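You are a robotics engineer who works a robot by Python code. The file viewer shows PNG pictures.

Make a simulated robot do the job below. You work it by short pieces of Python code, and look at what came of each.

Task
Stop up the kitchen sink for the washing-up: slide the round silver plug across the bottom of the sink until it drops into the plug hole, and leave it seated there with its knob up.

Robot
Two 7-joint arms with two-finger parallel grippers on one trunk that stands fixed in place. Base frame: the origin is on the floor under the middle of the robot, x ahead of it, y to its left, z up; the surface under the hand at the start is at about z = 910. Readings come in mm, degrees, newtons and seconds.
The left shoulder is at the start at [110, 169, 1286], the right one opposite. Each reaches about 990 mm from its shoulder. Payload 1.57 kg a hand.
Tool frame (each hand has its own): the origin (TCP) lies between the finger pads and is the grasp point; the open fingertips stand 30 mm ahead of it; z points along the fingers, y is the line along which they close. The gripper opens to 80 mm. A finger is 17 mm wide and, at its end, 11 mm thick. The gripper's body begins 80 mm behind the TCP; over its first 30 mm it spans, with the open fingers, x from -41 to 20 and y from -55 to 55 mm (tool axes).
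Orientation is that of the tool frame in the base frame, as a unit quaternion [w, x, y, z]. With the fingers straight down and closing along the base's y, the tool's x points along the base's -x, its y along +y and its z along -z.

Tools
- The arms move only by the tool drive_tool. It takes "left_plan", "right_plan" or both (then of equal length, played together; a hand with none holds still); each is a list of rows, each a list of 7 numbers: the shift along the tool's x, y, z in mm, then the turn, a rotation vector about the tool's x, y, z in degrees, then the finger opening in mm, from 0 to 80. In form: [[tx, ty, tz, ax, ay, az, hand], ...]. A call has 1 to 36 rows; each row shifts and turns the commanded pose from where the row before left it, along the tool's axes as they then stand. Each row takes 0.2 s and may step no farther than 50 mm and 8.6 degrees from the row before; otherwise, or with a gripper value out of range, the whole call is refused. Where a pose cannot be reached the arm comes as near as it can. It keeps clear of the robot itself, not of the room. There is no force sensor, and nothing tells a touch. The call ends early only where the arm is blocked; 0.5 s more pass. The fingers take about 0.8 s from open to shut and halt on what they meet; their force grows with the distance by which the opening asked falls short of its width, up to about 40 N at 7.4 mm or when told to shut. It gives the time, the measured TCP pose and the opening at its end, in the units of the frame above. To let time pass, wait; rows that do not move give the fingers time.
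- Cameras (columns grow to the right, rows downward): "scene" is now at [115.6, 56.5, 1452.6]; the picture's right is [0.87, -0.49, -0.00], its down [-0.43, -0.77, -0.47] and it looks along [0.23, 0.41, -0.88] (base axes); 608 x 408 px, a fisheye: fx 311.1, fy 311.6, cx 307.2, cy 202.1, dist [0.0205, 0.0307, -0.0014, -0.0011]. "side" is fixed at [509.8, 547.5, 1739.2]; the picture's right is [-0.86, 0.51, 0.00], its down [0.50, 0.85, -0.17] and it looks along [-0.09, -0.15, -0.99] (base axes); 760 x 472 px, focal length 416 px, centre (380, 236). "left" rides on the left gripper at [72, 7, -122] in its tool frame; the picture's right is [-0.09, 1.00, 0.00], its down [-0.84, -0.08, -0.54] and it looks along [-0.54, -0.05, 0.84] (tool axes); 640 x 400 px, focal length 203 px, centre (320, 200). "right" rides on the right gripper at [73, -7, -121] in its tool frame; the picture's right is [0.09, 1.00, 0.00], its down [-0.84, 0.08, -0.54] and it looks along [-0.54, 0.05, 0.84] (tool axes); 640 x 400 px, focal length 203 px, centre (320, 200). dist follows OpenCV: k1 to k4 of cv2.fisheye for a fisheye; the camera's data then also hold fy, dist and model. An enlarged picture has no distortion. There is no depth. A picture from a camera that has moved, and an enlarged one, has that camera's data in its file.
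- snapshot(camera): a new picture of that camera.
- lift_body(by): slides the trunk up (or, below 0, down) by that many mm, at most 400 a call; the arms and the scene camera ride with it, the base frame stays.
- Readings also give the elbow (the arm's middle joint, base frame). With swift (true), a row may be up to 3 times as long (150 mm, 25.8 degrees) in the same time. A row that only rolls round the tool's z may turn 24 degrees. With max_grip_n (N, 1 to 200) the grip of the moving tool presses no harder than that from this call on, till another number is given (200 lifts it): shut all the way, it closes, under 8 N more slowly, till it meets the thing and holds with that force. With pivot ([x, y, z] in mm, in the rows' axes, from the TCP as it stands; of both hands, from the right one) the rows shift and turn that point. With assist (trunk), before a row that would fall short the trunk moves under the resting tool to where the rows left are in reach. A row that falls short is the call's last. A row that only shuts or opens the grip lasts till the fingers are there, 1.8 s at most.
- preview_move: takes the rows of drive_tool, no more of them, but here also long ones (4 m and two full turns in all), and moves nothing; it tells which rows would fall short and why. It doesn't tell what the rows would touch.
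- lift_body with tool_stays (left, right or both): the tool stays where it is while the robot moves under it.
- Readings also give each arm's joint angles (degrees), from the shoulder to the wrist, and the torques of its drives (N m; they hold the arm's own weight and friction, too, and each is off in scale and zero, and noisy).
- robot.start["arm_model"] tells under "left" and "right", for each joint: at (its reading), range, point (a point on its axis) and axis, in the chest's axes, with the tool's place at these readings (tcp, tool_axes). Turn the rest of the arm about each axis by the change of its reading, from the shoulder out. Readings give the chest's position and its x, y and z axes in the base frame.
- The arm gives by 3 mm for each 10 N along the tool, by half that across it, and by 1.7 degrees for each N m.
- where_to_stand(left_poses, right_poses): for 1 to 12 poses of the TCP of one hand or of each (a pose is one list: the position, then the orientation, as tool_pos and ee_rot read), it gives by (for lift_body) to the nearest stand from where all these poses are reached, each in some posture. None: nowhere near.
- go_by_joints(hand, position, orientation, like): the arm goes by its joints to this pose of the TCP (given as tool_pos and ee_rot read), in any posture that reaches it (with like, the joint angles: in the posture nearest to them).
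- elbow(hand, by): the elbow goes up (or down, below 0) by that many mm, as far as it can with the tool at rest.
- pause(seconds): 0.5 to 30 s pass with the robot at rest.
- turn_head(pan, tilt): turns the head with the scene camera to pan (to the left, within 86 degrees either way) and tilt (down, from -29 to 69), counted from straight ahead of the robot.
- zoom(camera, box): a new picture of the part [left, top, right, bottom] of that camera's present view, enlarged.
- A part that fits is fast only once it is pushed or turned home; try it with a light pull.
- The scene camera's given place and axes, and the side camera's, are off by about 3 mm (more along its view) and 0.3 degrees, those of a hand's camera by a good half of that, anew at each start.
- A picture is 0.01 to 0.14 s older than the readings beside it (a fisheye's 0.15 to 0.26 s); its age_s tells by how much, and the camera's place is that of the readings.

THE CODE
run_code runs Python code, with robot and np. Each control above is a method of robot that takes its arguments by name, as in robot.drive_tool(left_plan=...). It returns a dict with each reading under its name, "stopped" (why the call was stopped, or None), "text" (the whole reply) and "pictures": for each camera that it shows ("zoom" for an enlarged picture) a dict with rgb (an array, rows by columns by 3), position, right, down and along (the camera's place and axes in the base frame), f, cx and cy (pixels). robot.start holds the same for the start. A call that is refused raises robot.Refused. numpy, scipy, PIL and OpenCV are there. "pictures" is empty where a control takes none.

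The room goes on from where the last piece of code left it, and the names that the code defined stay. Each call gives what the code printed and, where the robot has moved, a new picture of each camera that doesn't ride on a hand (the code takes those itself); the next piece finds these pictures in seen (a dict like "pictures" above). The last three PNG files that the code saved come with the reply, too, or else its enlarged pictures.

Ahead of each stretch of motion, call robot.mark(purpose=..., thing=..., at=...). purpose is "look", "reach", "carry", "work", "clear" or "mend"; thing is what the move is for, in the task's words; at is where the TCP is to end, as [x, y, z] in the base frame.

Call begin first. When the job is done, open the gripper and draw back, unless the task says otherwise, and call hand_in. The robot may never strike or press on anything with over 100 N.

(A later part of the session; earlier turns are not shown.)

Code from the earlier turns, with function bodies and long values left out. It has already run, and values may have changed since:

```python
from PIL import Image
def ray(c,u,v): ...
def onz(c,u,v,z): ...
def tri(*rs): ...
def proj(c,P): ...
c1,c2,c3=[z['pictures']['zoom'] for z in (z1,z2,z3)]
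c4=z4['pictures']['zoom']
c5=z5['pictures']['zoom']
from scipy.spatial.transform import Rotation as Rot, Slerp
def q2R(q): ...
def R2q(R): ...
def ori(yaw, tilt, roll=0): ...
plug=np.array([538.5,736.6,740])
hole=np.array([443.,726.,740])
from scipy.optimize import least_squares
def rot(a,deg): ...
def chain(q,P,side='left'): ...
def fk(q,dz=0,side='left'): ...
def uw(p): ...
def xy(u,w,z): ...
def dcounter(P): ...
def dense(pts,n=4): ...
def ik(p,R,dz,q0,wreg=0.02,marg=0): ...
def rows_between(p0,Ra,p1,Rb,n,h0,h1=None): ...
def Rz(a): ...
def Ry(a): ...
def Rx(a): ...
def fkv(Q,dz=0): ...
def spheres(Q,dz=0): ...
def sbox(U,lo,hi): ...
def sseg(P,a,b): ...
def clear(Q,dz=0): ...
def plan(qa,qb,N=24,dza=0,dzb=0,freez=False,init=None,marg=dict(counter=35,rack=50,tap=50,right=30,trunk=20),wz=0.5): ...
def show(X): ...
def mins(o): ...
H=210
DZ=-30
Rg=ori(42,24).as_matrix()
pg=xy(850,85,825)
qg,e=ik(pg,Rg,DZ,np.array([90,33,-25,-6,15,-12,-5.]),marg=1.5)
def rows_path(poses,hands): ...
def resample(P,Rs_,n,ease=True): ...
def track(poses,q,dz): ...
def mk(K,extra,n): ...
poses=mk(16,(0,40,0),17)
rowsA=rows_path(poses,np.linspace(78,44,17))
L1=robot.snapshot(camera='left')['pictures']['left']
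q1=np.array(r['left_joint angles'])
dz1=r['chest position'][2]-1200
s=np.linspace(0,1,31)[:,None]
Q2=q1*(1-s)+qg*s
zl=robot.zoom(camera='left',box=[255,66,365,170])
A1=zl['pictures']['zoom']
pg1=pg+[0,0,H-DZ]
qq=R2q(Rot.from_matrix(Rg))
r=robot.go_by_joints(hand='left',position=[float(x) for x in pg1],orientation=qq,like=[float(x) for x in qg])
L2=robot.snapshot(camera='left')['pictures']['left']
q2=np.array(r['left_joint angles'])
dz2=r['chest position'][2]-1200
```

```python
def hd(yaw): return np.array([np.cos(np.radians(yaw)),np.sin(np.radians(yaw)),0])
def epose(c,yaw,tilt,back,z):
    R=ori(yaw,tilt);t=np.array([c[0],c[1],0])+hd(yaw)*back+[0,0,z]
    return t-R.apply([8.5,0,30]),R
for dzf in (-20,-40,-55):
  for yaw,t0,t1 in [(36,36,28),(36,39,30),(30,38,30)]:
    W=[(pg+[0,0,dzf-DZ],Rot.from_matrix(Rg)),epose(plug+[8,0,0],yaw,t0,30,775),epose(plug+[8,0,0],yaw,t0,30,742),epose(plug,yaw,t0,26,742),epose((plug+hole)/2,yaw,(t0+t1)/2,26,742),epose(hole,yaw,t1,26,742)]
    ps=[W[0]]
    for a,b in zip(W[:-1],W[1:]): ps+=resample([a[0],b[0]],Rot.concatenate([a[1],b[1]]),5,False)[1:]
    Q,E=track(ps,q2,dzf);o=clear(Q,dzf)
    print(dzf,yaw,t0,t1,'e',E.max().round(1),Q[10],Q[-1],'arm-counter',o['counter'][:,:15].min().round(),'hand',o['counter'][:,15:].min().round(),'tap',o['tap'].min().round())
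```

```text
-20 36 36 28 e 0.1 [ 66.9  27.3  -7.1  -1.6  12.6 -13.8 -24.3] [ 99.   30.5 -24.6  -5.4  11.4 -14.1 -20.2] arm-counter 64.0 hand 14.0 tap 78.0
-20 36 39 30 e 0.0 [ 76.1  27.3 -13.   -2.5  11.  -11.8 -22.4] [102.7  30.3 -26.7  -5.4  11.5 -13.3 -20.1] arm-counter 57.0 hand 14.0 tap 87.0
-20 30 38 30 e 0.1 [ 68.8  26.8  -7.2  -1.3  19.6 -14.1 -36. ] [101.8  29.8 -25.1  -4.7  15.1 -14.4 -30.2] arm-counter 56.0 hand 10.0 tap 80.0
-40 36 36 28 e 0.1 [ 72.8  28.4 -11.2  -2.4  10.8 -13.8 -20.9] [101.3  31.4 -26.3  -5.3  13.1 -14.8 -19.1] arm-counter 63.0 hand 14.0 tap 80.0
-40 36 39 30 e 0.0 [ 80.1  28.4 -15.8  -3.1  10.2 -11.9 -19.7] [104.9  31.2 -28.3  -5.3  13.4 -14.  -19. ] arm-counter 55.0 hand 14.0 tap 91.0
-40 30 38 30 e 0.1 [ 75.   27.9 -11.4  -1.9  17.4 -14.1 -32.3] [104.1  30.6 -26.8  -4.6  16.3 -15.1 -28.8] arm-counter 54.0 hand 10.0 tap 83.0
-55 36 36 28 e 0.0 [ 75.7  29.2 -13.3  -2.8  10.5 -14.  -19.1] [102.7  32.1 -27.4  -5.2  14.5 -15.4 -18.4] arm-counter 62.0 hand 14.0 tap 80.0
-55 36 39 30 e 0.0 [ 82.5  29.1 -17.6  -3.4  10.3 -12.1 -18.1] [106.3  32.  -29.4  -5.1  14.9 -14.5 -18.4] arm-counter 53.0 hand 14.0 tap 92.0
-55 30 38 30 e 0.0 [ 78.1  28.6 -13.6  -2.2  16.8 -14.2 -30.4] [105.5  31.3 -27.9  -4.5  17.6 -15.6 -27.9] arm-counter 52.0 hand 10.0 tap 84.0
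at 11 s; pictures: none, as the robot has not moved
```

```python
robot.mark(purpose='reach',thing='plug',at=[540.5,661.4,814.0])
r=robot.lift_body(by=-250);print(r['text'])
L3=robot.snapshot(camera='left')['pictures']['left'];Image.fromarray(L3['rgb']).save('L3.png')
```

```text
time_s: 15.2
left_tool_pos: [540.0, 660.3, 814.3]
left_ee_rot: [0.194, -0.349, 0.914, 0.075]
left_opening: 43.7
left_joint angles: [94.1, 35.6, -31.5, -6.2, 12.5, -16.5, 6.8]
left_joint torques: [-0.55, 10.32, 2.72, 3.18, -0.15, 0.3, -0.09]
left_elbow: [318.5, 483.2, 1121.5]
right_tool_pos: [601.3, 119.3, 989.2]
right_ee_rot: [-0.001, 0.0, 1.0, -0.001]
right_opening: 80.1
right_joint angles: [6.5, 37.3, -23.2, 2.8, 17.3, -38.5, 45.4]
right_joint torques: [0.59, 13.19, 3.55, 3.23, -0.03, 0.0, -0.01]
right_elbow: [461.0, -16.4, 1216.2]
trunk travel left (down, up): [-560.0, 330.0]
chest position: [4.2, 2.3, 1163.4]
chest axes: [[1.0, 0.0, -0.0028], [0.0, 1.0, -0.0018], [0.0028, 0.0018, 1.0]]
head pan, tilt: [60.8, 61.9]
at 15 s; pictures: scene, side, L3.png
```

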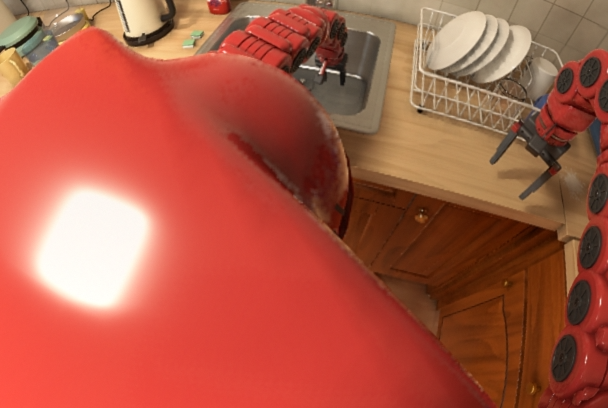

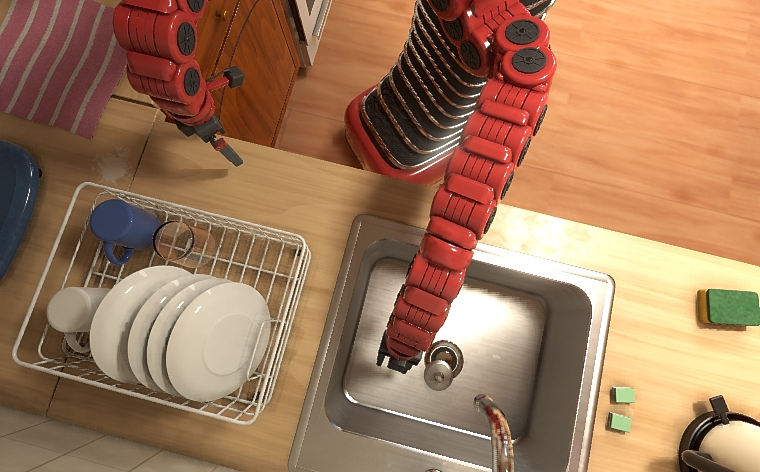

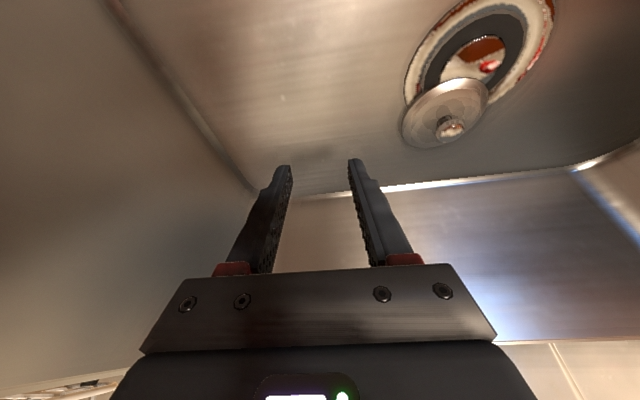

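```python
zs=robot.zoom(camera='side',box=[395,330,495,400]);B1=zs['pictures']['zoom']
zl=robot.zoom(camera='left',box=[370,0,590,160]);B2=zl['pictures']['zoom']
print(zs['text'],zl['text'])
print(onz(seen['side'],439,375,744))
```

```text
6.74 times; it has an f, cx and cy of its own 2.50 times; it has an f, cx and cy of its own
[471.  746.7 744. ]
at 16 s; pictures: 065_zoom.png, 066_zoom.png
```

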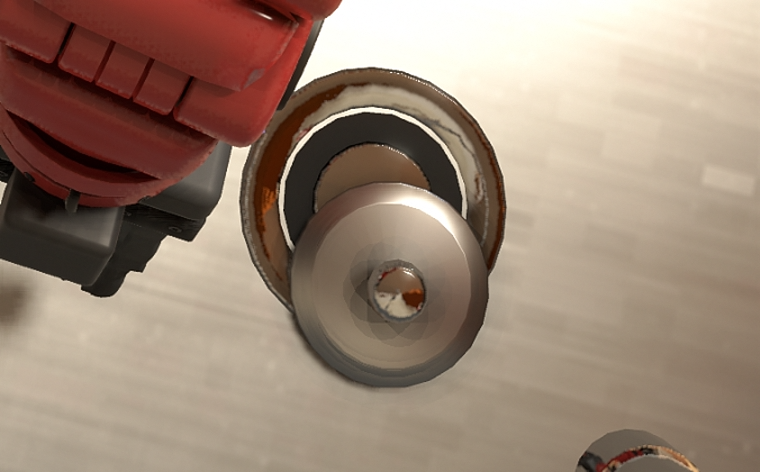

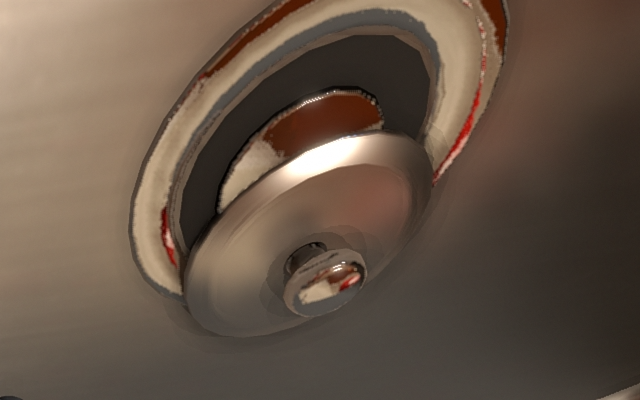

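```python
zl=robot.zoom(camera='left',box=[395,70,495,155]);B3=zl['pictures']['zoom']
zl=robot.zoom(camera='left',box=[395,0,565,120]);B4=zl['pictures']['zoom']
zs=robot.zoom(camera='side',box=[410,335,475,397]);B5=zs['pictures']['zoom']
np.set_printoptions(precision=3,suppress=True)
for c in (B3,B4,B5): print({a:b for a,b in c.items() if a!='rgb'})
print('knob old',tri(ray(A1,325,326),ray(c5,371,267),ray(c4,290,281)))
print('knob new',tri(ray(B1,397,290),ray(B2,326,283)))
```

```text
{'position': array([451.9, 588.7, 895.3]), 'right': array([-0.603,  0.797,  0.04 ]), 'down': array([0.458, 0.305, 0.835]), 'along': array([ 0.653,  0.522, -0.549]), 'f': 953.9, 'cx': -268.2, 'cy': 611.8, 'age_s': 0.042}
{'position': array([451.9, 588.7, 895.3]), 'right': array([-0.603,  0.797,  0.04 ]), 'down': array([0.458, 0.305, 0.835]), 'along': array([ 0.653,  0.522, -0.549]), 'f': 675.7, 'cx': -213.3, 'cy': 666.7, 'age_s': 0.042}
{'position': array([ 509.8,  547.5, 1739.2]), 'right': array([-0.859,  0.512,  0.   ]), 'down': array([ 0.504,  0.846, -0.171]), 'along': array([-0.087, -0.147, -0.985]), 'f': 3168.8, 'cx': -95.8, 'cy': -753.7, 'age_s': 0.045}
knob old (array([537.448, 736.641, 761.04 ]), [1.7419508038624412, 2.393260817561295, 1.372026377530248])
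knob new (array([450.215, 750.23 , 757.866]), [2.391568753291547, 2.391568753291455])
at 16 s; pictures: 067_zoom.png, 068_zoom.png, 069_zoom.png
```

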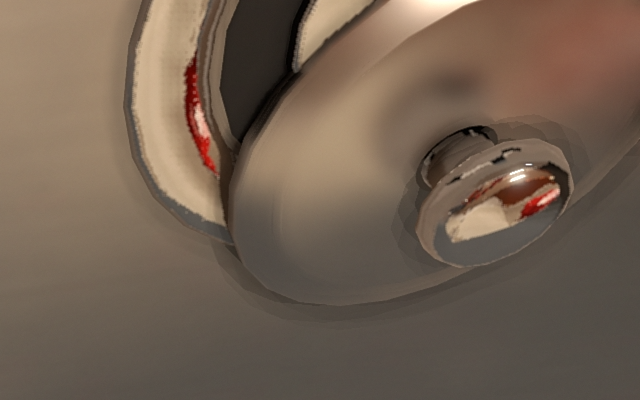

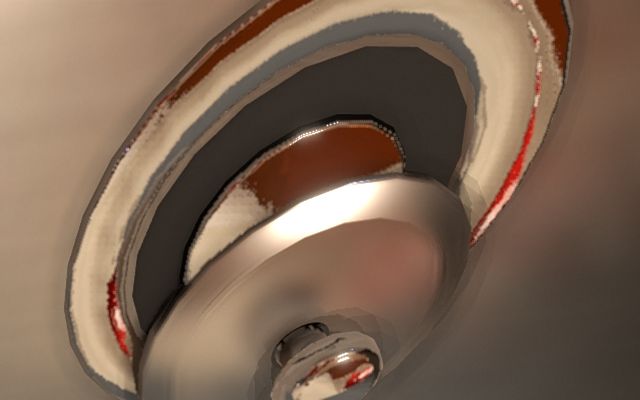

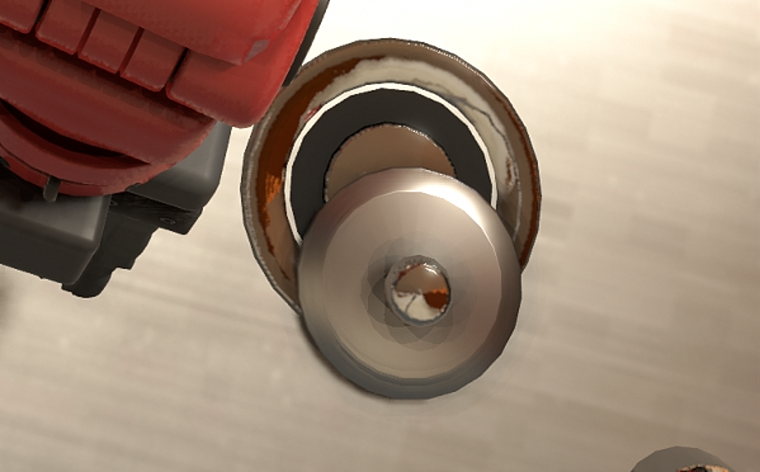

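```python
import cv2
from scipy.ndimage import map_coordinates,gaussian_filter
def projv(c,P):
    q=np.atleast_2d(P)-c['position'];w=q@c['along']
    return np.c_[c['cx']+c['f']*(q@c['right'])/w,c['cy']+c['f']*(q@c['down'])/w]
def circ(cn,r,n=90,tx=0,ty=0):
    a=np.linspace(0,2*np.pi,n,endpoint=False);P=np.c_[r*np.cos(a),r*np.sin(a),0*a]
    return Rot.from_rotvec([tx,ty,0]).apply(P)+cn
def fitc(c,px,r=None,z=None,x0=(443,726,740,45)):
    def res(x):
        zz=x[2] if z is None else z;rr=x[3] if r is None else r
        P=np.array([onz(c,u,v,zz) for u,v in px]);return np.r_[np.hypot(P[:,0]-x[0],P[:,1]-x[1])-rr,1e-3*(x[2]-zz),1e-3*(x[3]-rr)]
    s=least_squares(res,np.array(x0,float));return s.x,np.abs(s.fun).max()
def edgepts(c,cn,r,win=7,n=72,dark=True):
    g=gaussian_filter(c['rgb'].astype(float).mean(2),.8);p=projv(c,circ(cn,r,n));p2=projv(c,circ(cn,r+1,n));out=[]
    for a,b in zip(p,p2):
        d=(b-a)/np.linalg.norm(b-a);t=np.arange(-win,win+.01,.25);S_=a+t[:,None]*d
        if S_.min()<2 or S_[:,0].max()>g.shape[1]-3 or S_[:,1].max()>g.shape[0]-3: continue
        v=map_coordinates(g,[S_[:,1],S_[:,0]],order=1);gr=np.gradient(v);i=np.argmax(gr if dark else np.abs(gr));out.append(S_[i]+.5)
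    return np.array(out)
def over(c,curves,name,pts=None,k=2):
    im=cv2.resize(c['rgb'],None,fx=k,fy=k,interpolation=cv2.INTER_CUBIC)
    for P,col in curves:
        for u,v in projv(c,P): cv2.circle(im,(int(u*k),int(v*k)),1,col,-1)
    if pts is not None:
        for u,v in pts: cv2.circle(im,(int(u*k),int(v*k)),2,(0,255,255),-1)
    Image.fromarray(im).save(name)
e=edgepts(c1,np.array([443.5,725.9,740]),45.6,4);print('side ring',fitc(c1,e,z=740))
pA=[(234,118),(399,122),(318,21),(318,221),(258,51),(376,48),(259,190),(377,190)]
x,_=fitc(A1,pA,r=45.6);print('A1 ring',x,_)
e=edgepts(A1,x[:3],45.6,4);print('A1 ring',fitc(A1,e,r=45.6))
pB=[(65,295),(75,352),(118,157),(165,90),(215,42),(270,1),(572,30),(560,100),(472,248),(85,215)]
xB,_=fitc(B4,pB,r=45.6);print('B4 ring',xB,_)
pP=[(298,283),(522,283),(410,167),(410,400)]
xs,_=fitc(B5,pP,z=742,x0=(451,750,742,34));print('side plug',xs,_)
pQ=[(184,290),(190,320),(225,338),(280,332),(350,300),(410,235),(433,185),(425,148),(385,131),(330,140),(260,178),(205,240)]
xq,_=fitc(B2,pQ,r=33.7,x0=(451,750,742,34));print('B2 plug',xq,_)
over(B2,[(circ(xB[:3],45.6),(0,255,0)),(circ(xq[:3],33.7),(255,255,0))],'o1.png',pQ)
over(B4,[(circ(xB[:3],45.6),(0,255,0)),(circ(xq[:3],33.7),(255,255,0))],'o2.png',pB)
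```

```text
side ring (array([443.606, 725.706, 740.   ,  45.735]), np.float64(0.3130734903824717))
A1 ring [438.568 724.507 743.258  45.6  ] 0.6616520595336013
A1 ring (array([439.389, 724.552, 743.103,  45.6  ]), np.float64(2.305493745202746))
B4 ring [439.372 723.546 739.374  45.6  ] 0.3581440040802235
side plug [452.817 750.538 742.     33.845] 0.009741028274568464
B2 plug [448.835 745.398 745.396  33.7  ] 1.0367811147505819
at 16 s; pictures: o1.png, o2.png
```

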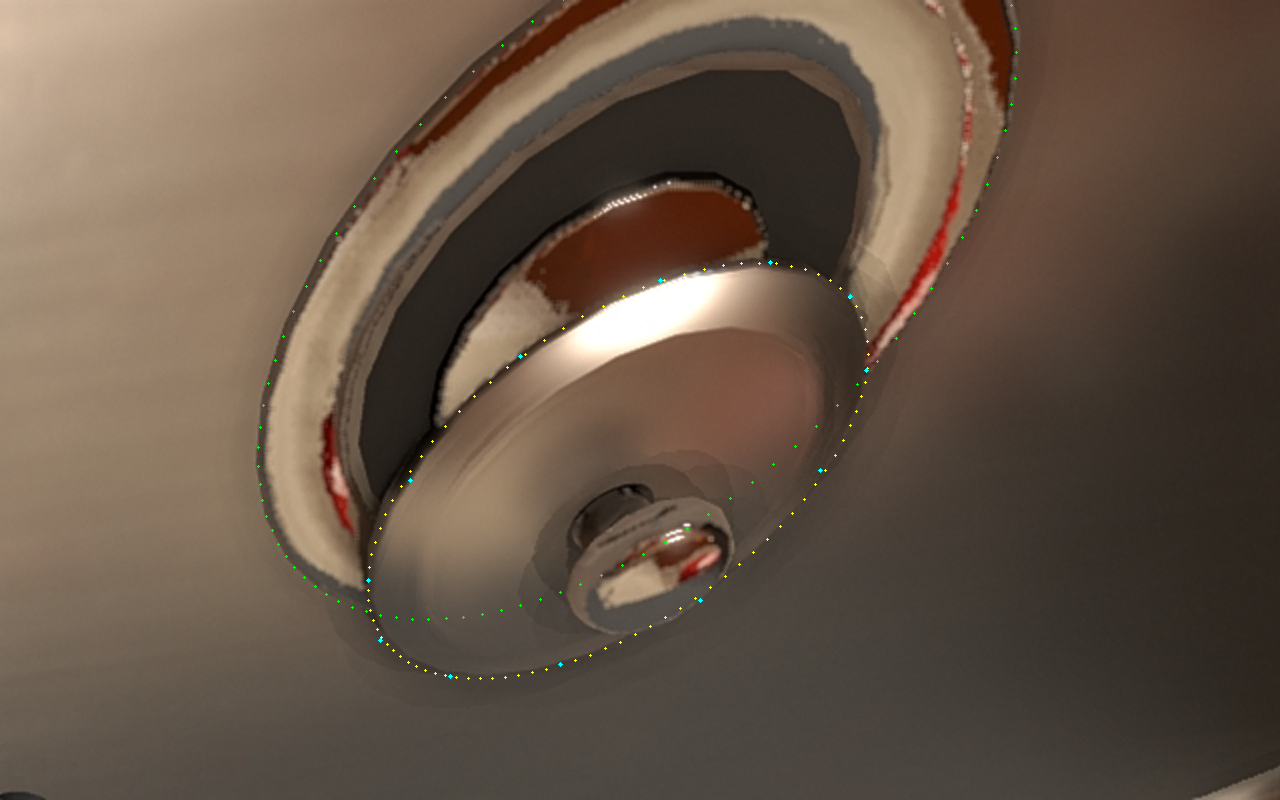

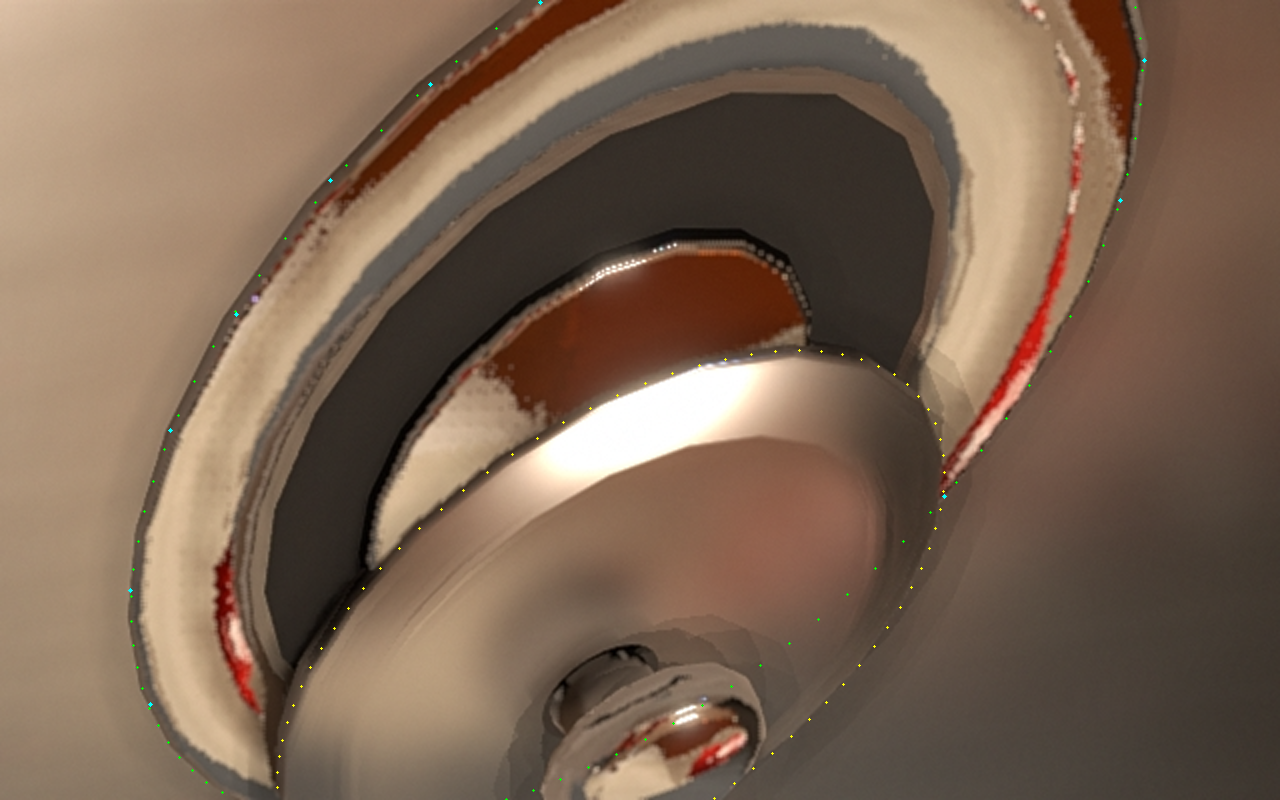

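```python
def fit_rz(c,px,cn):
    def res(x):
        P=np.array([onz(c,u,v,x[1]) for u,v in px]);return np.hypot(P[:,0]-cn[0],P[:,1]-cn[1])-x[0]
    s=least_squares(res,[30,735]);return s.x,np.abs(s.fun).max()
hole=xB[:3].copy()
print('dark ring outer',fit_rz(B4,[(133,295),(136,258),(158,206),(200,153),(245,105),(305,66),(368,47),(417,47),(452,68),(467,105),(463,165),(145,332)],hole))
print('bright ring outer',fit_rz(B4,[(117,280),(125,235),(150,192),(235,100),(310,53),(385,35),(430,40),(465,68),(477,105),(473,155)],hole))
print('cap',fit_rz(B4,[(183,278),(188,240),(215,200),(250,160),(300,128),(345,114),(375,116),(397,133),(406,160)],hole))
pl=hole[:2]+[9.2,24.8]
print('plug rim',fit_rz(B2,pQ,pl))
print('plug top',fit_rz(B2,[(205,275),(215,245),(250,210),(300,180),(365,164),(395,172),(412,195)],pl))
print('knob outline',fit_rz(B3,[(415,222),(425,250),(463,267),(520,255),(560,222),(574,185),(565,155),(530,138),(480,150),(435,185)],pl))
print('stem foot',fit_rz(B3,[(420,172),(430,150),(455,133),(480,125),(497,133)],pl))
d=hole[:2]-pl;print(d,np.degrees(np.arctan2(-d[1],-d[0])))
cur=(np.array(r['left_tool_pos']),q2R(r['left_ee_rot']));q3=np.array(r['left_joint angles']);dz3=r['chest position'][2]-1200
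np.set_printoptions(precision=1,suppress=True)
for yaw,t in [(68,22),(68,26),(62,24),(68,30)]:
    W=[cur,epose(pl,yaw,t,24,772),epose(pl,yaw,t,22,750.5),epose(hole,yaw,t,12,750)]
    ps=[W[0]]
    for a,b in zip(W[:-1],W[1:]): ps+=resample([a[0],b[0]],Rot.concatenate([a[1],b[1]]),6,False)[1:]
    Q,E=track(ps,q3,dz3);o=clear(Q,dz3)
    print(yaw,t,'e',E.max().round(1),Q[6],Q[-1],'arm-counter',o['counter'][:,:15].min().round(),'hand',o['counter'][:,15:].min().round(),'tap',o['tap'].min().round())
    print('   ',robot.preview_move(left_plan=rows_path(ps,[10]*len(ps)))['text'])
```

```text
dark ring outer (array([ 31.205, 739.591]), np.float64(0.8256778399659588))
bright ring outer (array([ 33.247, 737.982]), np.float64(1.3855067791626468))
cap (array([ 21.121, 740.085]), np.float64(0.7770717049107674))
plug rim (array([ 34.317, 742.575]), np.float64(1.0897193139661567))
plug top (array([ 28.032, 743.306]), np.float64(1.8597303250240635))
knob outline (array([ 12.157, 760.347]), np.float64(2.1356846084833254))
stem foot (array([ 15.694, 729.191]), np.float64(4.871826185774486))
[ -9.2 -24.8] 69.64677085193115
68 22 e 0.0 [ 78.5  32.5 -14.2  -5.   -3.7 -18.6  19.8] [ 93.   34.3 -25.8  -7.8   0.2 -15.7  27.6] arm-counter 87.0 hand 56.0 tap 52.0
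    every row is in reach
68 26 e 0.0 [ 86.6  33.6 -20.5  -6.6  -3.9 -15.8  25.5] [ 98.5  35.1 -30.5  -8.5  -0.3 -13.6  32.6] arm-counter 87.0 hand 56.0 tap 69.0
    every row is in reach
62 24 e 0.0 [ 84.7  33.  -18.1  -5.7  -0.5 -17.   14.5] [ 98.1  34.5 -28.8  -7.8   3.2 -14.5  21.3] arm-counter 87.0 hand 56.0 tap 61.0
    every row is in reach
68 30 e 0.0 [ 92.6  34.4 -25.5  -7.8  -5.1 -13.4  31.3] [102.9  35.8 -34.7  -9.2  -2.  -11.6  38.6] arm-counter 75.0 hand 56.0 tap 86.0
    every row is in reach
at 16 s; pictures: scene, side
```

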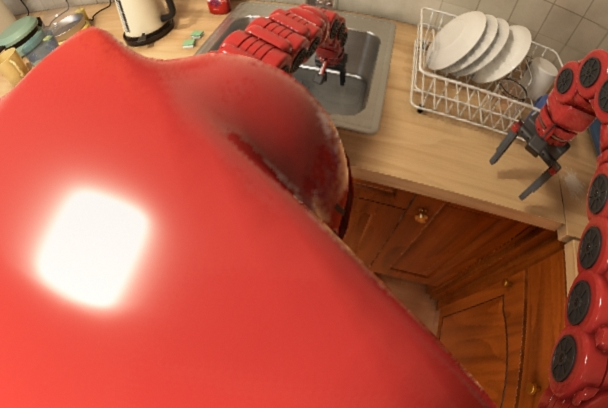

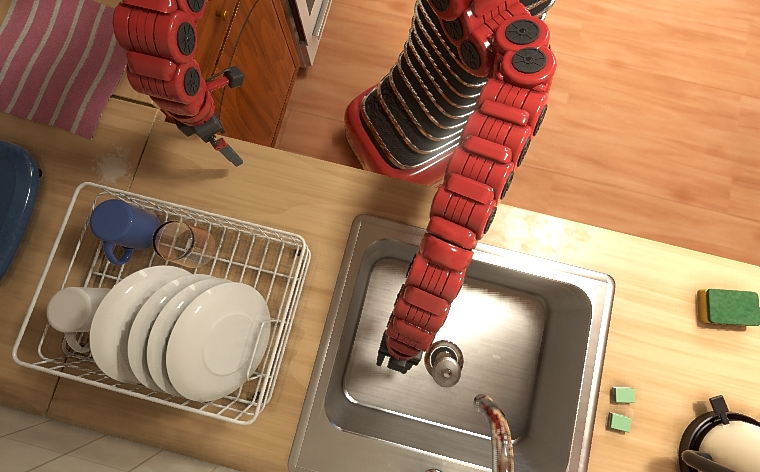

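```python
YAW,TILT=68,26
hov=epose(pl,YAW,TILT,24,771)
mid=(cur[0]*.45+hov[0]*.55+np.array([8,10,4]))
from scipy.interpolate import CubicSpline
cs=CubicSpline([0,.55,1],[cur[0],mid,hov[0]]);tt=np.linspace(0,1,21)
ps=resample(cs(tt),Slerp([0,1],Rot.concatenate([cur[1],hov[1]]))(tt),9)
rows=rows_path(ps,np.r_[np.linspace(39,10,7),10,10]);print(np.array(rows))
pv=robot.preview_move(left_plan=rows)['text'];print(pv)
assert 'every row' in pv
robot.mark(purpose='reach',thing='plug',at=[float(x) for x in hov[0]])
r=robot.drive_tool(left_plan=rows);print(r['text']);print(hov[0],np.round(R2q(hov[1]),3).tolist())
L4=robot.snapshot(camera='left')['pictures']['left'];Image.fromarray(L4['rgb']).save('L4.png')
zl=robot.zoom(camera='left',box=[235,30,405,190]);C1=zl['pictures']['zoom'];Image.fromarray(C1['rgb']).save('C1.png')
```

```text
[[-3.5  9.9  1.4 -0.8 -0.1 -1.7 39. ]
 [-4.4 13.4  2.  -1.1 -0.2 -2.3 34.2]
 [-4.7 15.9  2.6 -1.3 -0.2 -2.8 29.3]
 [-4.4 17.5  3.2 -1.4 -0.3 -3.1 24.5]
 [-3.6 18.2  3.6 -1.5 -0.3 -3.3 19.7]
 [-2.5 17.8  3.7 -1.5 -0.3 -3.3 14.8]
 [-1.4 16.3  3.6 -1.4 -0.2 -3.  10. ]
 [-0.6 13.9  3.2 -1.2 -0.2 -2.5 10. ]
 [-0.2 10.3  2.5 -0.9 -0.2 -1.9 10. ]]
every row is in reach
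time_s: 17.9
left_tool_pos: [455.3, 766.7, 803.3]
left_ee_rot: [0.186, -0.546, 0.807, 0.125]
left_opening: 9.7
left_joint angles: [92.3, 32.8, -23.7, -4.4, -4.9, -18.1, 26.3]
left_joint torques: [-0.54, 13.0, 1.09, 3.13, -0.37, 0.24, -0.06]
left_elbow: [287.5, 526.3, 1092.6]
right_tool_pos: [601.6, 118.9, 989.4]
right_ee_rot: [-0.001, 0.0, 1.0, 0.0]
right_opening: 80.1
right_joint angles: [5.2, 37.6, -22.1, 2.8, 17.8, -38.9, 45.0]
right_joint torques: [0.4, 12.91, 3.18, 3.09, -0.19, 0.0, -0.08]
right_elbow: [464.1, -18.7, 1213.6]
left joints allow a turn about the tool's z of: [190.0, -170.0]
trunk travel left (down, up): [-560.0, 330.0]
chest position: [2.6, 2.5, 1150.3]
chest axes: [[1.0, -0.0002, -0.0026], [0.0002, 1.0, -0.0019], [0.0026, 0.0019, 1.0]]
head pan, tilt: [60.8, 61.9]
[455.5 765.5 801.7] [0.186, -0.545, 0.808, 0.126]
at 18 s; pictures: scene, side, L4.png, C1.png
```

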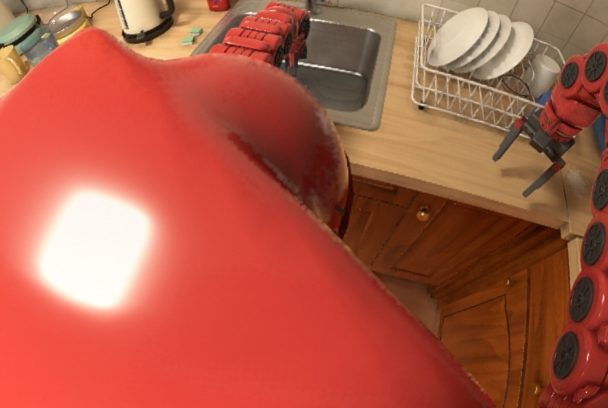

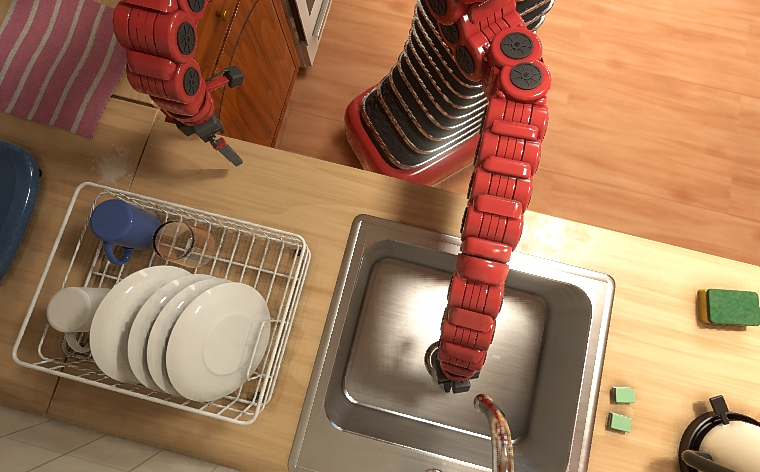

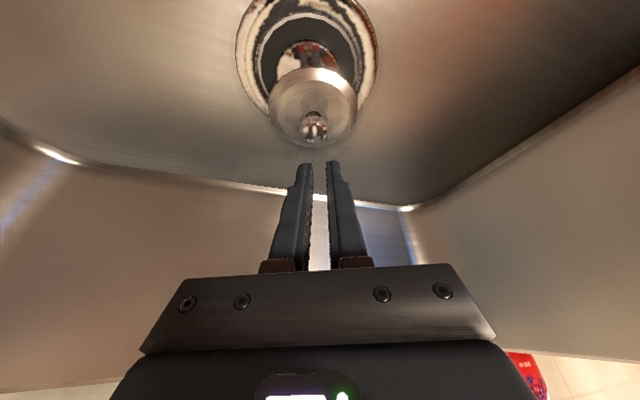

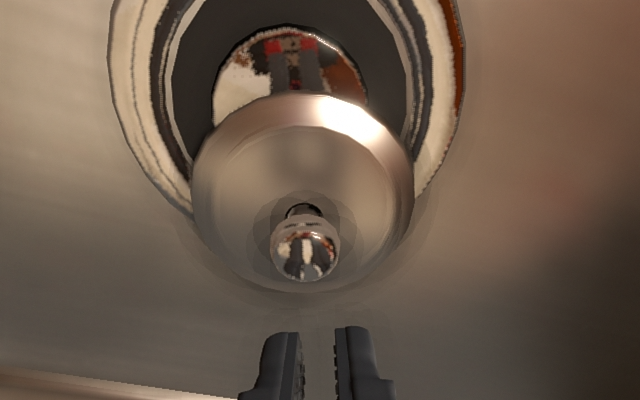

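```python
np.set_printoptions(precision=2,suppress=True)
zl=robot.zoom(camera='left',box=[215,0,405,150]);C2=zl['pictures']['zoom']
P4,R4=np.array(r['left_tool_pos']),q2R(r['left_ee_rot'])
tips=P4+R4.apply([[8.5,4.85,30],[8.5,-4.85,30],[-8.5,4.85,30],[-8.5,-4.85,30],[8.5,15.8,30],[8.5,-15.8,30]])
print(tips);print(projv(C1,tips))
print('knob centre',tri(ray(C1,304.5,248),ray(B3,495,203)))
print('knob w, dia',np.linalg.norm(onz(C1,269,248,759)-onz(C1,340,248,759)))
pr=[(107,45),(113,100),(135,155),(160,190),(190,215),(467,62),(460,115),(440,165),(416,198),(110,10),(460,15)]
xr,_=fitc(C1,pr,r=45.6);print('ring',xr,_)
pp=[(191,190),(197,158),(225,120),(270,96),(310,91),(355,102),(395,135),(414,185),(405,230),(370,272),(305,292),(240,275),(200,232)]
xp,_=fitc(C1,pp,r=34.3,x0=(449,748,742,34));print('plug',xp,_)
over(C1,[(circ(xr[:3],45.6),(0,255,0)),(circ(xp[:3],34.3),(255,255,0)),(tips,(255,0,0))],'o1.png',pr+pp)
Image.fromarray(C2['rgb']).save('C2.png')
```

```text
[[452.87 773.56 772.59]
 [461.87 769.95 772.61]
 [458.55 787.75 780.02]
 [467.56 784.14 780.03]
 [442.71 777.63 772.58]
 [472.04 765.87 772.62]]
[[331.53 339.73]
 [301.51 342.33]
 [335.61 386.24]
 [307.16 388.56]
 [365.66 336.78]
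 [267.84 345.24]]
knob centre (array([447.9, 746.4, 761. ]), [0.15492761309165518, 0.1549276130919276])
knob w, dia 20.762192083335158
ring [438.08 721.55 739.34  45.6 ] 0.5511636971940845
plug [448.71 748.27 740.67  34.3 ] 0.28631363390024944
at 18 s; pictures: o1.png, C2.png
```

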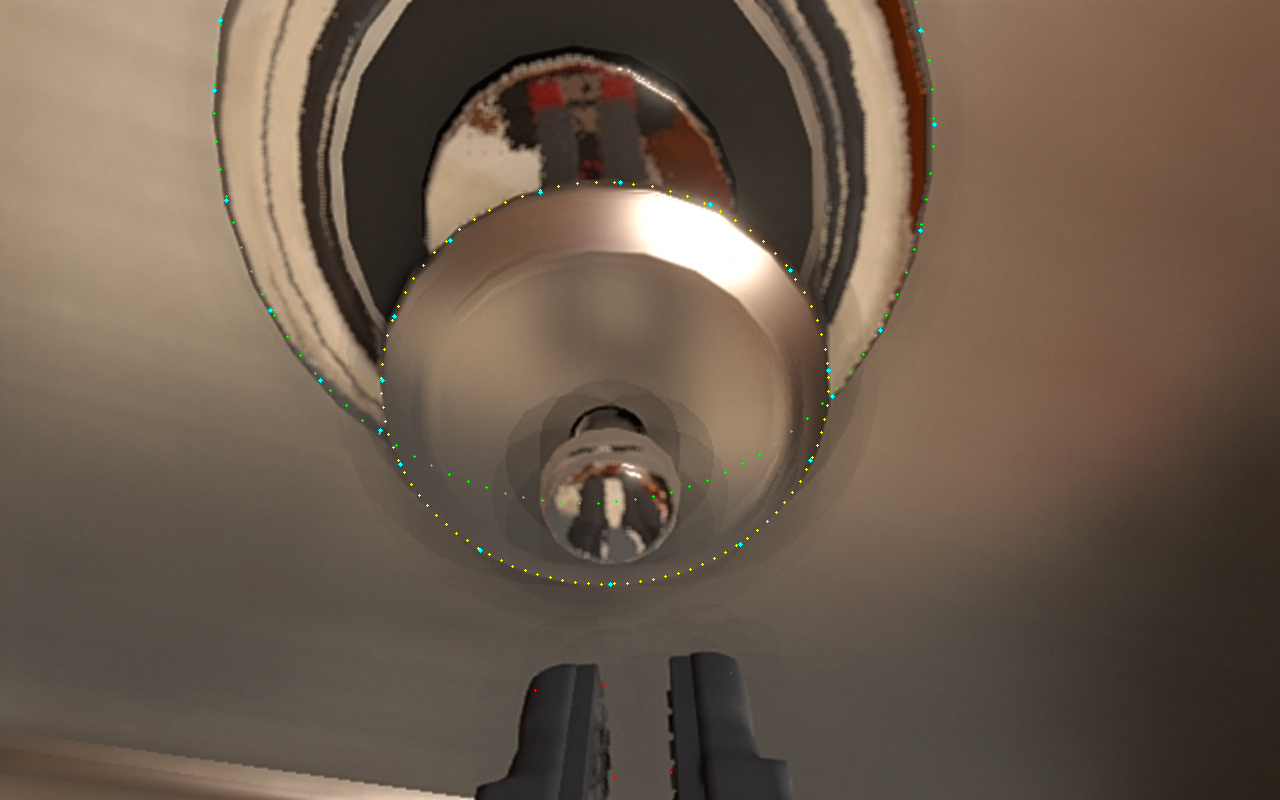

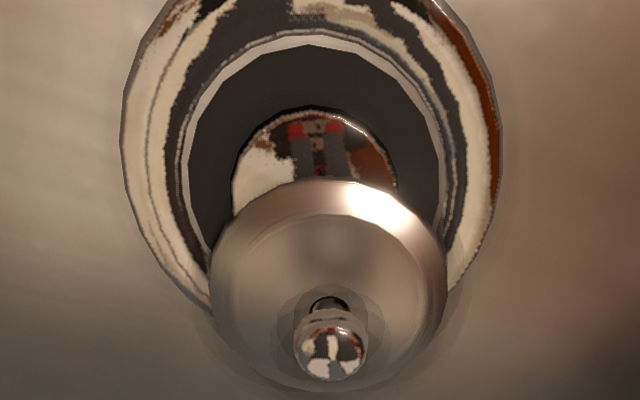

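```python
hole=xr[:3].copy();pl=np.array([448.3,747.5])
def lowedge(r): return np.array(r['left_tool_pos'])+q2R(r['left_ee_rot']).apply([8.5,0,30])
le=lowedge(r);tgt=np.r_[pl+hd(68.5)[:2]*19.5,753.2];print(le,tgt)
Rc=hov[1];dlt=tgt-le
fr=np.array([0,.15,.42,.7,.9,1.]);fh=fr**1.6
ps=[(P4+np.r_[dlt[:2]*b,dlt[2]*a],Rc) for a,b in zip(fr,fh)]
rows=rows_path(ps,[10]*5);print(np.array(rows))
robot.mark(purpose='reach',thing='plug',at=[float(x) for x in ps[-1][0]])
r=robot.drive_tool(left_plan=rows);print(r['text']);print(lowedge(r))
zl=robot.zoom(camera='left',box=[215,40,415,215]);D1=zl['pictures']['zoom']
```

```text
[457.37 771.75 772.6 ] [455.45 765.64 753.2 ]
[[ 1.55 -0.02  2.48  0.    0.    0.   10.  ]
 [ 3.45 -0.1   4.14  0.    0.    0.   10.  ]
 [ 4.19 -0.16  4.    0.    0.    0.   10.  ]
 [ 3.31 -0.14  2.7   0.    0.    0.   10.  ]
 [ 1.74 -0.08  1.31  0.    0.    0.   10.  ]]
time_s: 19.2
left_tool_pos: [453.8, 759.2, 783.3]
left_ee_rot: [0.188, -0.545, 0.807, 0.125]
left_opening: 9.3
left_joint angles: [92.1, 32.8, -24.0, -5.5, -5.6, -16.5, 27.8]
left_joint torques: [-0.22, 9.57, 0.7, 0.52, -0.11, -1.18, 0.01]
left_elbow: [287.5, 522.4, 1083.2]
right_tool_pos: [601.3, 119.1, 988.9]
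right_ee_rot: [-0.001, 0.0, 1.0, -0.001]
right_opening: 80.1
right_joint angles: [5.2, 37.6, -22.2, 2.8, 17.7, -38.9, 45.0]
right_joint torques: [0.34, 13.61, 4.1, 4.2, -0.12, 0.02, -0.05]
right_elbow: [464.1, -18.7, 1213.6]
left joints allow a turn about the tool's z of: [200.0, -170.0]
trunk travel left (down, up): [-550.0, 340.0]
chest position: [2.5, 2.5, 1150.5]
chest axes: [[1.0, 0.0, -0.0025], [0.0, 1.0, -0.0019], [0.0025, 0.0019, 1.0]]
head pan, tilt: [60.8, 61.9]
[455.97 764.33 752.62]
at 19 s; pictures: scene, side, 082_zoom.png
```

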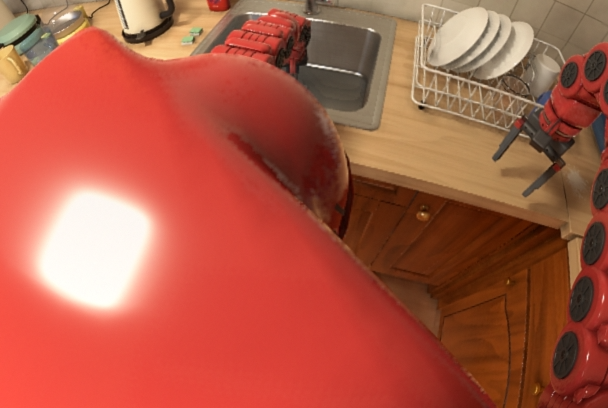

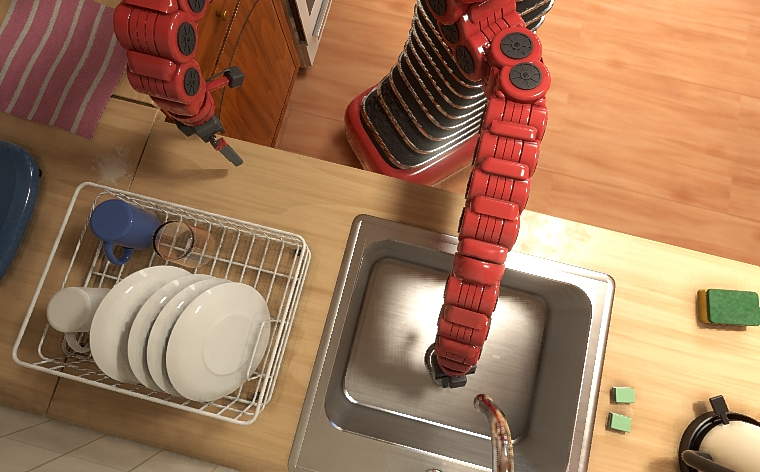

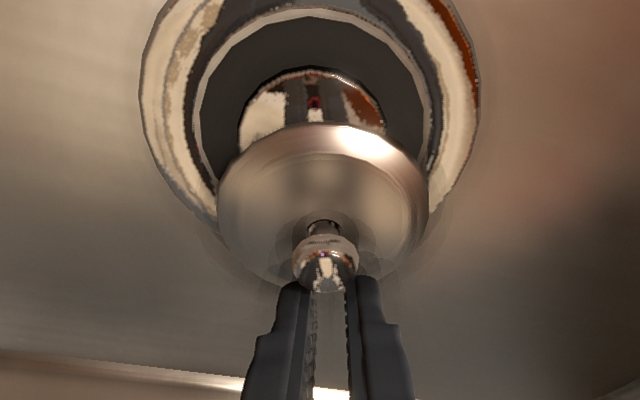

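```python
pr=[(139,95),(142,55),(160,15),(150,150),(180,198),(215,228),(480,78),(478,120),(460,175),(430,210),(468,40),(447,3)]
xr2,_=fitc(D1,pr,r=45.6);print('ring',xr2,_)
pp=[(216,205),(222,177),(250,146),(285,127),(325,122),(365,129),(400,150),(424,180),(428,212),(415,248),(385,272),(250,270),(225,240)]
xp2,_=fitc(D1,pp,r=34.3,x0=(449,748,742,34));print('plug',xp2,_)
print('knob',tri(ray(D1,325.5,262),ray(B3,495,203)), projv(D1,[447.9,746.4,761]))
over(D1,[(circ(xr[:3],45.6),(0,255,0)),(circ(xp[:3],34.3),(255,255,0))],'o1.png',pr+pp)
zl=robot.zoom(camera='left',box=[280,125,355,185]);D2=zl['pictures']['zoom'];Image.fromarray(D2['rgb']).save('D2.png')
print(zl['pictures']['zoom']['position'])
```

```text
ring [440.05 723.75 737.88  45.6 ] 0.5463127416452664
plug [450.12 749.13 739.83  34.3 ] 0.6637554636069396
knob (array([447.96, 745.45, 761.76]), [0.16215127110102143, 0.16215127110132138]) [[327.1  262.58]]
[403.9 653.5 859.4]
at 19 s; pictures: o1.png, D2.png
```

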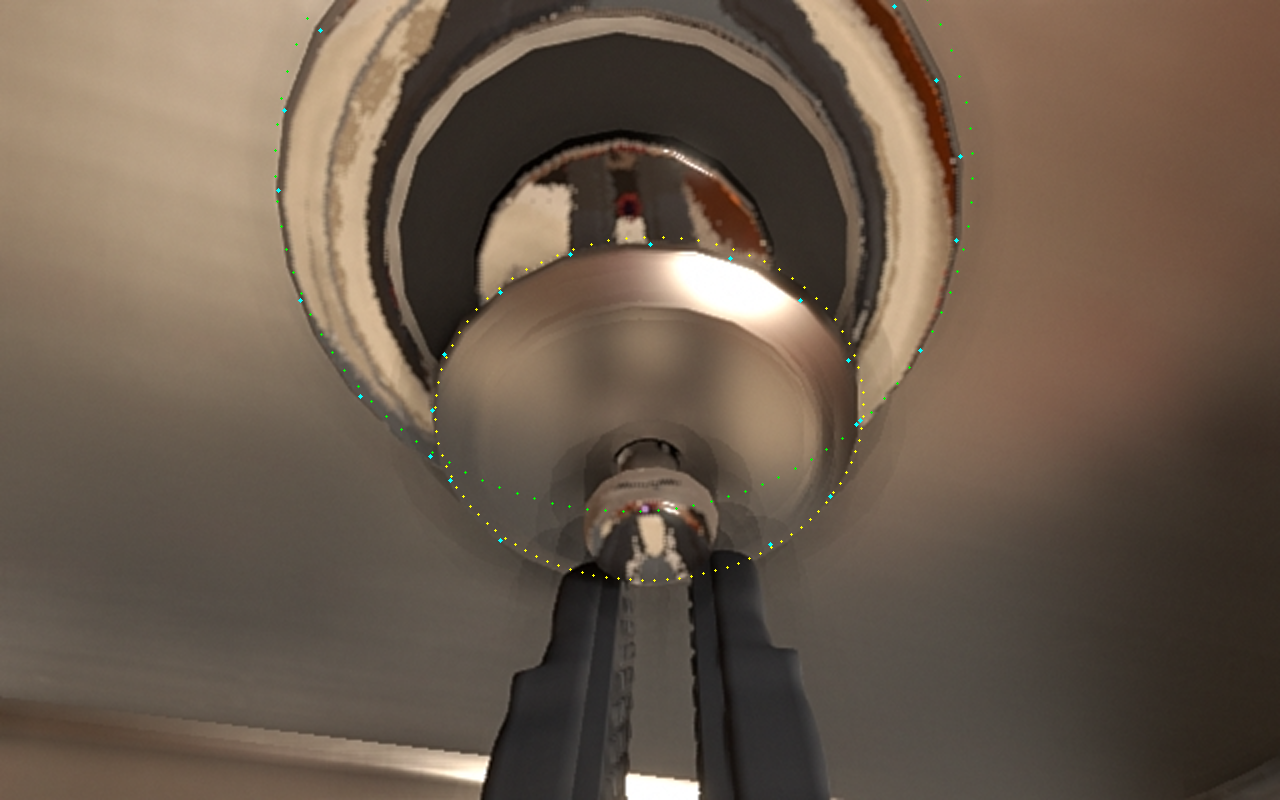

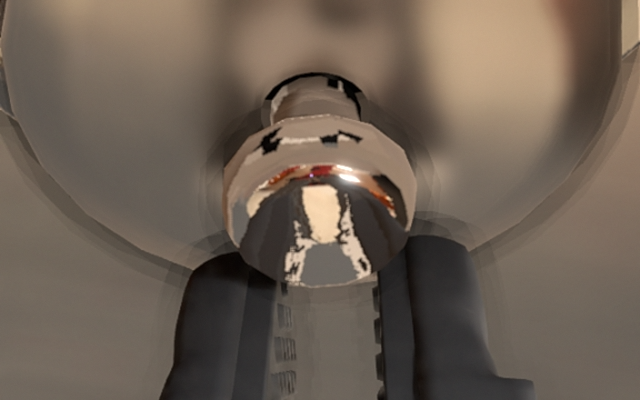

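```python
P5=np.array(r['left_tool_pos']);mv=np.array([-11.2,-28.3,0])
ps=resample([P5,P5+mv],Rot.concatenate([Rc,Rc]),10)
rows=rows_path(ps,[10]*10)
robot.mark(purpose='work',thing='plug',at=[float(x) for x in ps[-1][0]])
r=robot.drive_tool(left_plan=rows);print(r['text']);print(lowedge(r))
zl=robot.zoom(camera='left',box=[210,40,430,215]);E1=zl['pictures']['zoom']
```

```text
time_s: 21.7
left_tool_pos: [442.9, 731.7, 782.2]
left_ee_rot: [0.188, -0.545, 0.807, 0.125]
left_opening: 9.3
left_joint angles: [105.0, 34.0, -33.4, -5.4, -2.7, -16.8, 33.1]
left_joint torques: [0.17, 6.54, 0.91, -0.26, 0.01, -1.25, -0.07]
left_elbow: [269.3, 503.8, 1086.8]
right_tool_pos: [601.3, 119.2, 988.9]
right_ee_rot: [-0.001, 0.0, 1.0, -0.001]
right_opening: 80.1
right_joint angles: [4.3, 37.7, -21.6, 2.9, 17.7, -39.2, 44.8]
right_joint torques: [0.94, 13.8, 3.62, 3.53, -0.17, -0.06, -0.01]
right_elbow: [464.4, -17.7, 1207.3]
left joints allow a turn about the tool's z of: [200.0, -140.0]
trunk travel left (down, up): [-550.0, 340.0]
chest position: [2.3, 2.1, 1144.3]
chest axes: [[1.0, 0.0, -0.0025], [0.0, 1.0, -0.0018], [0.0025, 0.0018, 1.0]]
head pan, tilt: [60.8, 61.9]
[445.07 736.83 751.52]
at 22 s; pictures: scene, side, 086_zoom.png
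```

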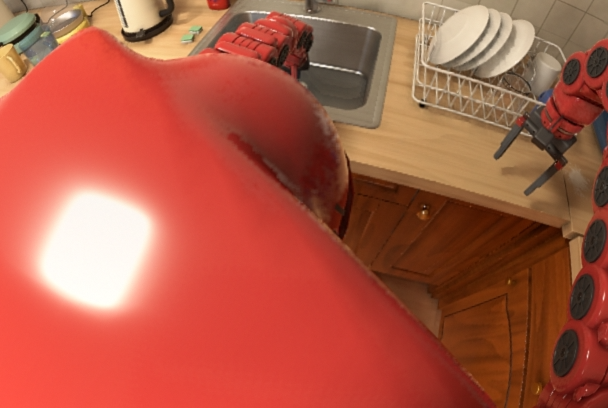

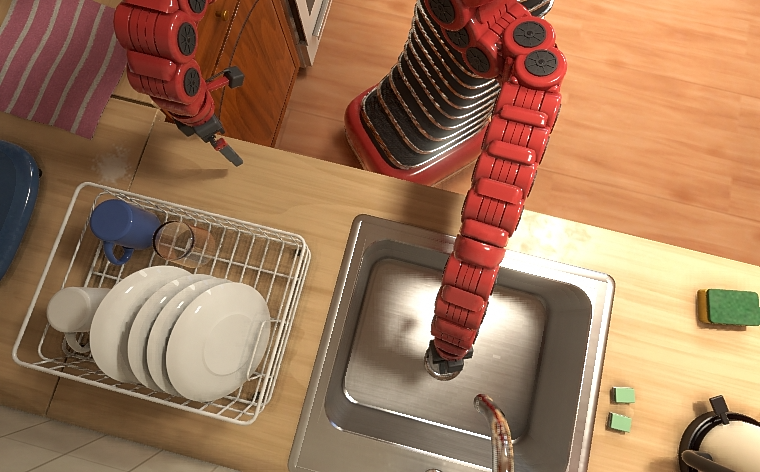

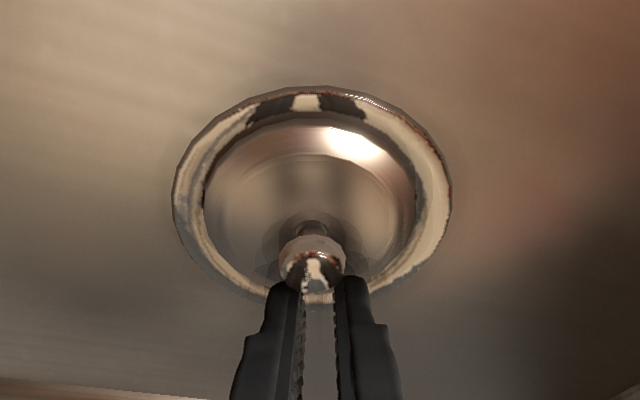

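```python
zl=robot.zoom(camera='left',box=[245,70,385,180]);E2=zl['pictures']['zoom']
pr=[(171,205),(176,170),(198,135),(235,106),(278,90),(325,85),(370,93),(410,115),(440,150),(452,195),(447,230),(420,268),(380,293),(245,293),(195,262),(176,232)]
xr3,_=fitc(E1,pr,r=45.6);print('ring',xr3,_)
pp=[(203,205),(208,175),(230,148),(265,127),(310,119),(355,126),(390,148),(412,178),(416,210),(405,245),(378,273),(250,275),(218,245)]
xp3,_=fitc(E1,pp,r=34.3,x0=(440,724,742,34));print('plug',xp3,_)
print('knob',onz(E1,312.5,262,757),onz(E1,312.5,262,760))
over(E2,[(circ(xr3[:3],45.6),(0,255,0)),(circ(xp3[:3],34.3),(255,255,0))],'o1.png')
Image.fromarray(cv2.resize(E2['rgb'],None,fx=2,fy=2,interpolation=cv2.INTER_CUBIC)).save('E2.png')
zs=robot.zoom(camera='side',box=[410,330,478,392]);Image.fromarray(zs['pictures']['zoom']['rgb']).save('E3.png')
```

```text
ring [439.51 723.6  739.2   45.6 ] 1.6826243757361539
plug [438.33 719.75 742.05  34.3 ] 1.0293283676214244
knob [439.89 722.5  757.  ] [438.53 719.68 760.  ]
at 22 s; pictures: o1.png, E2.png, E3.png
```

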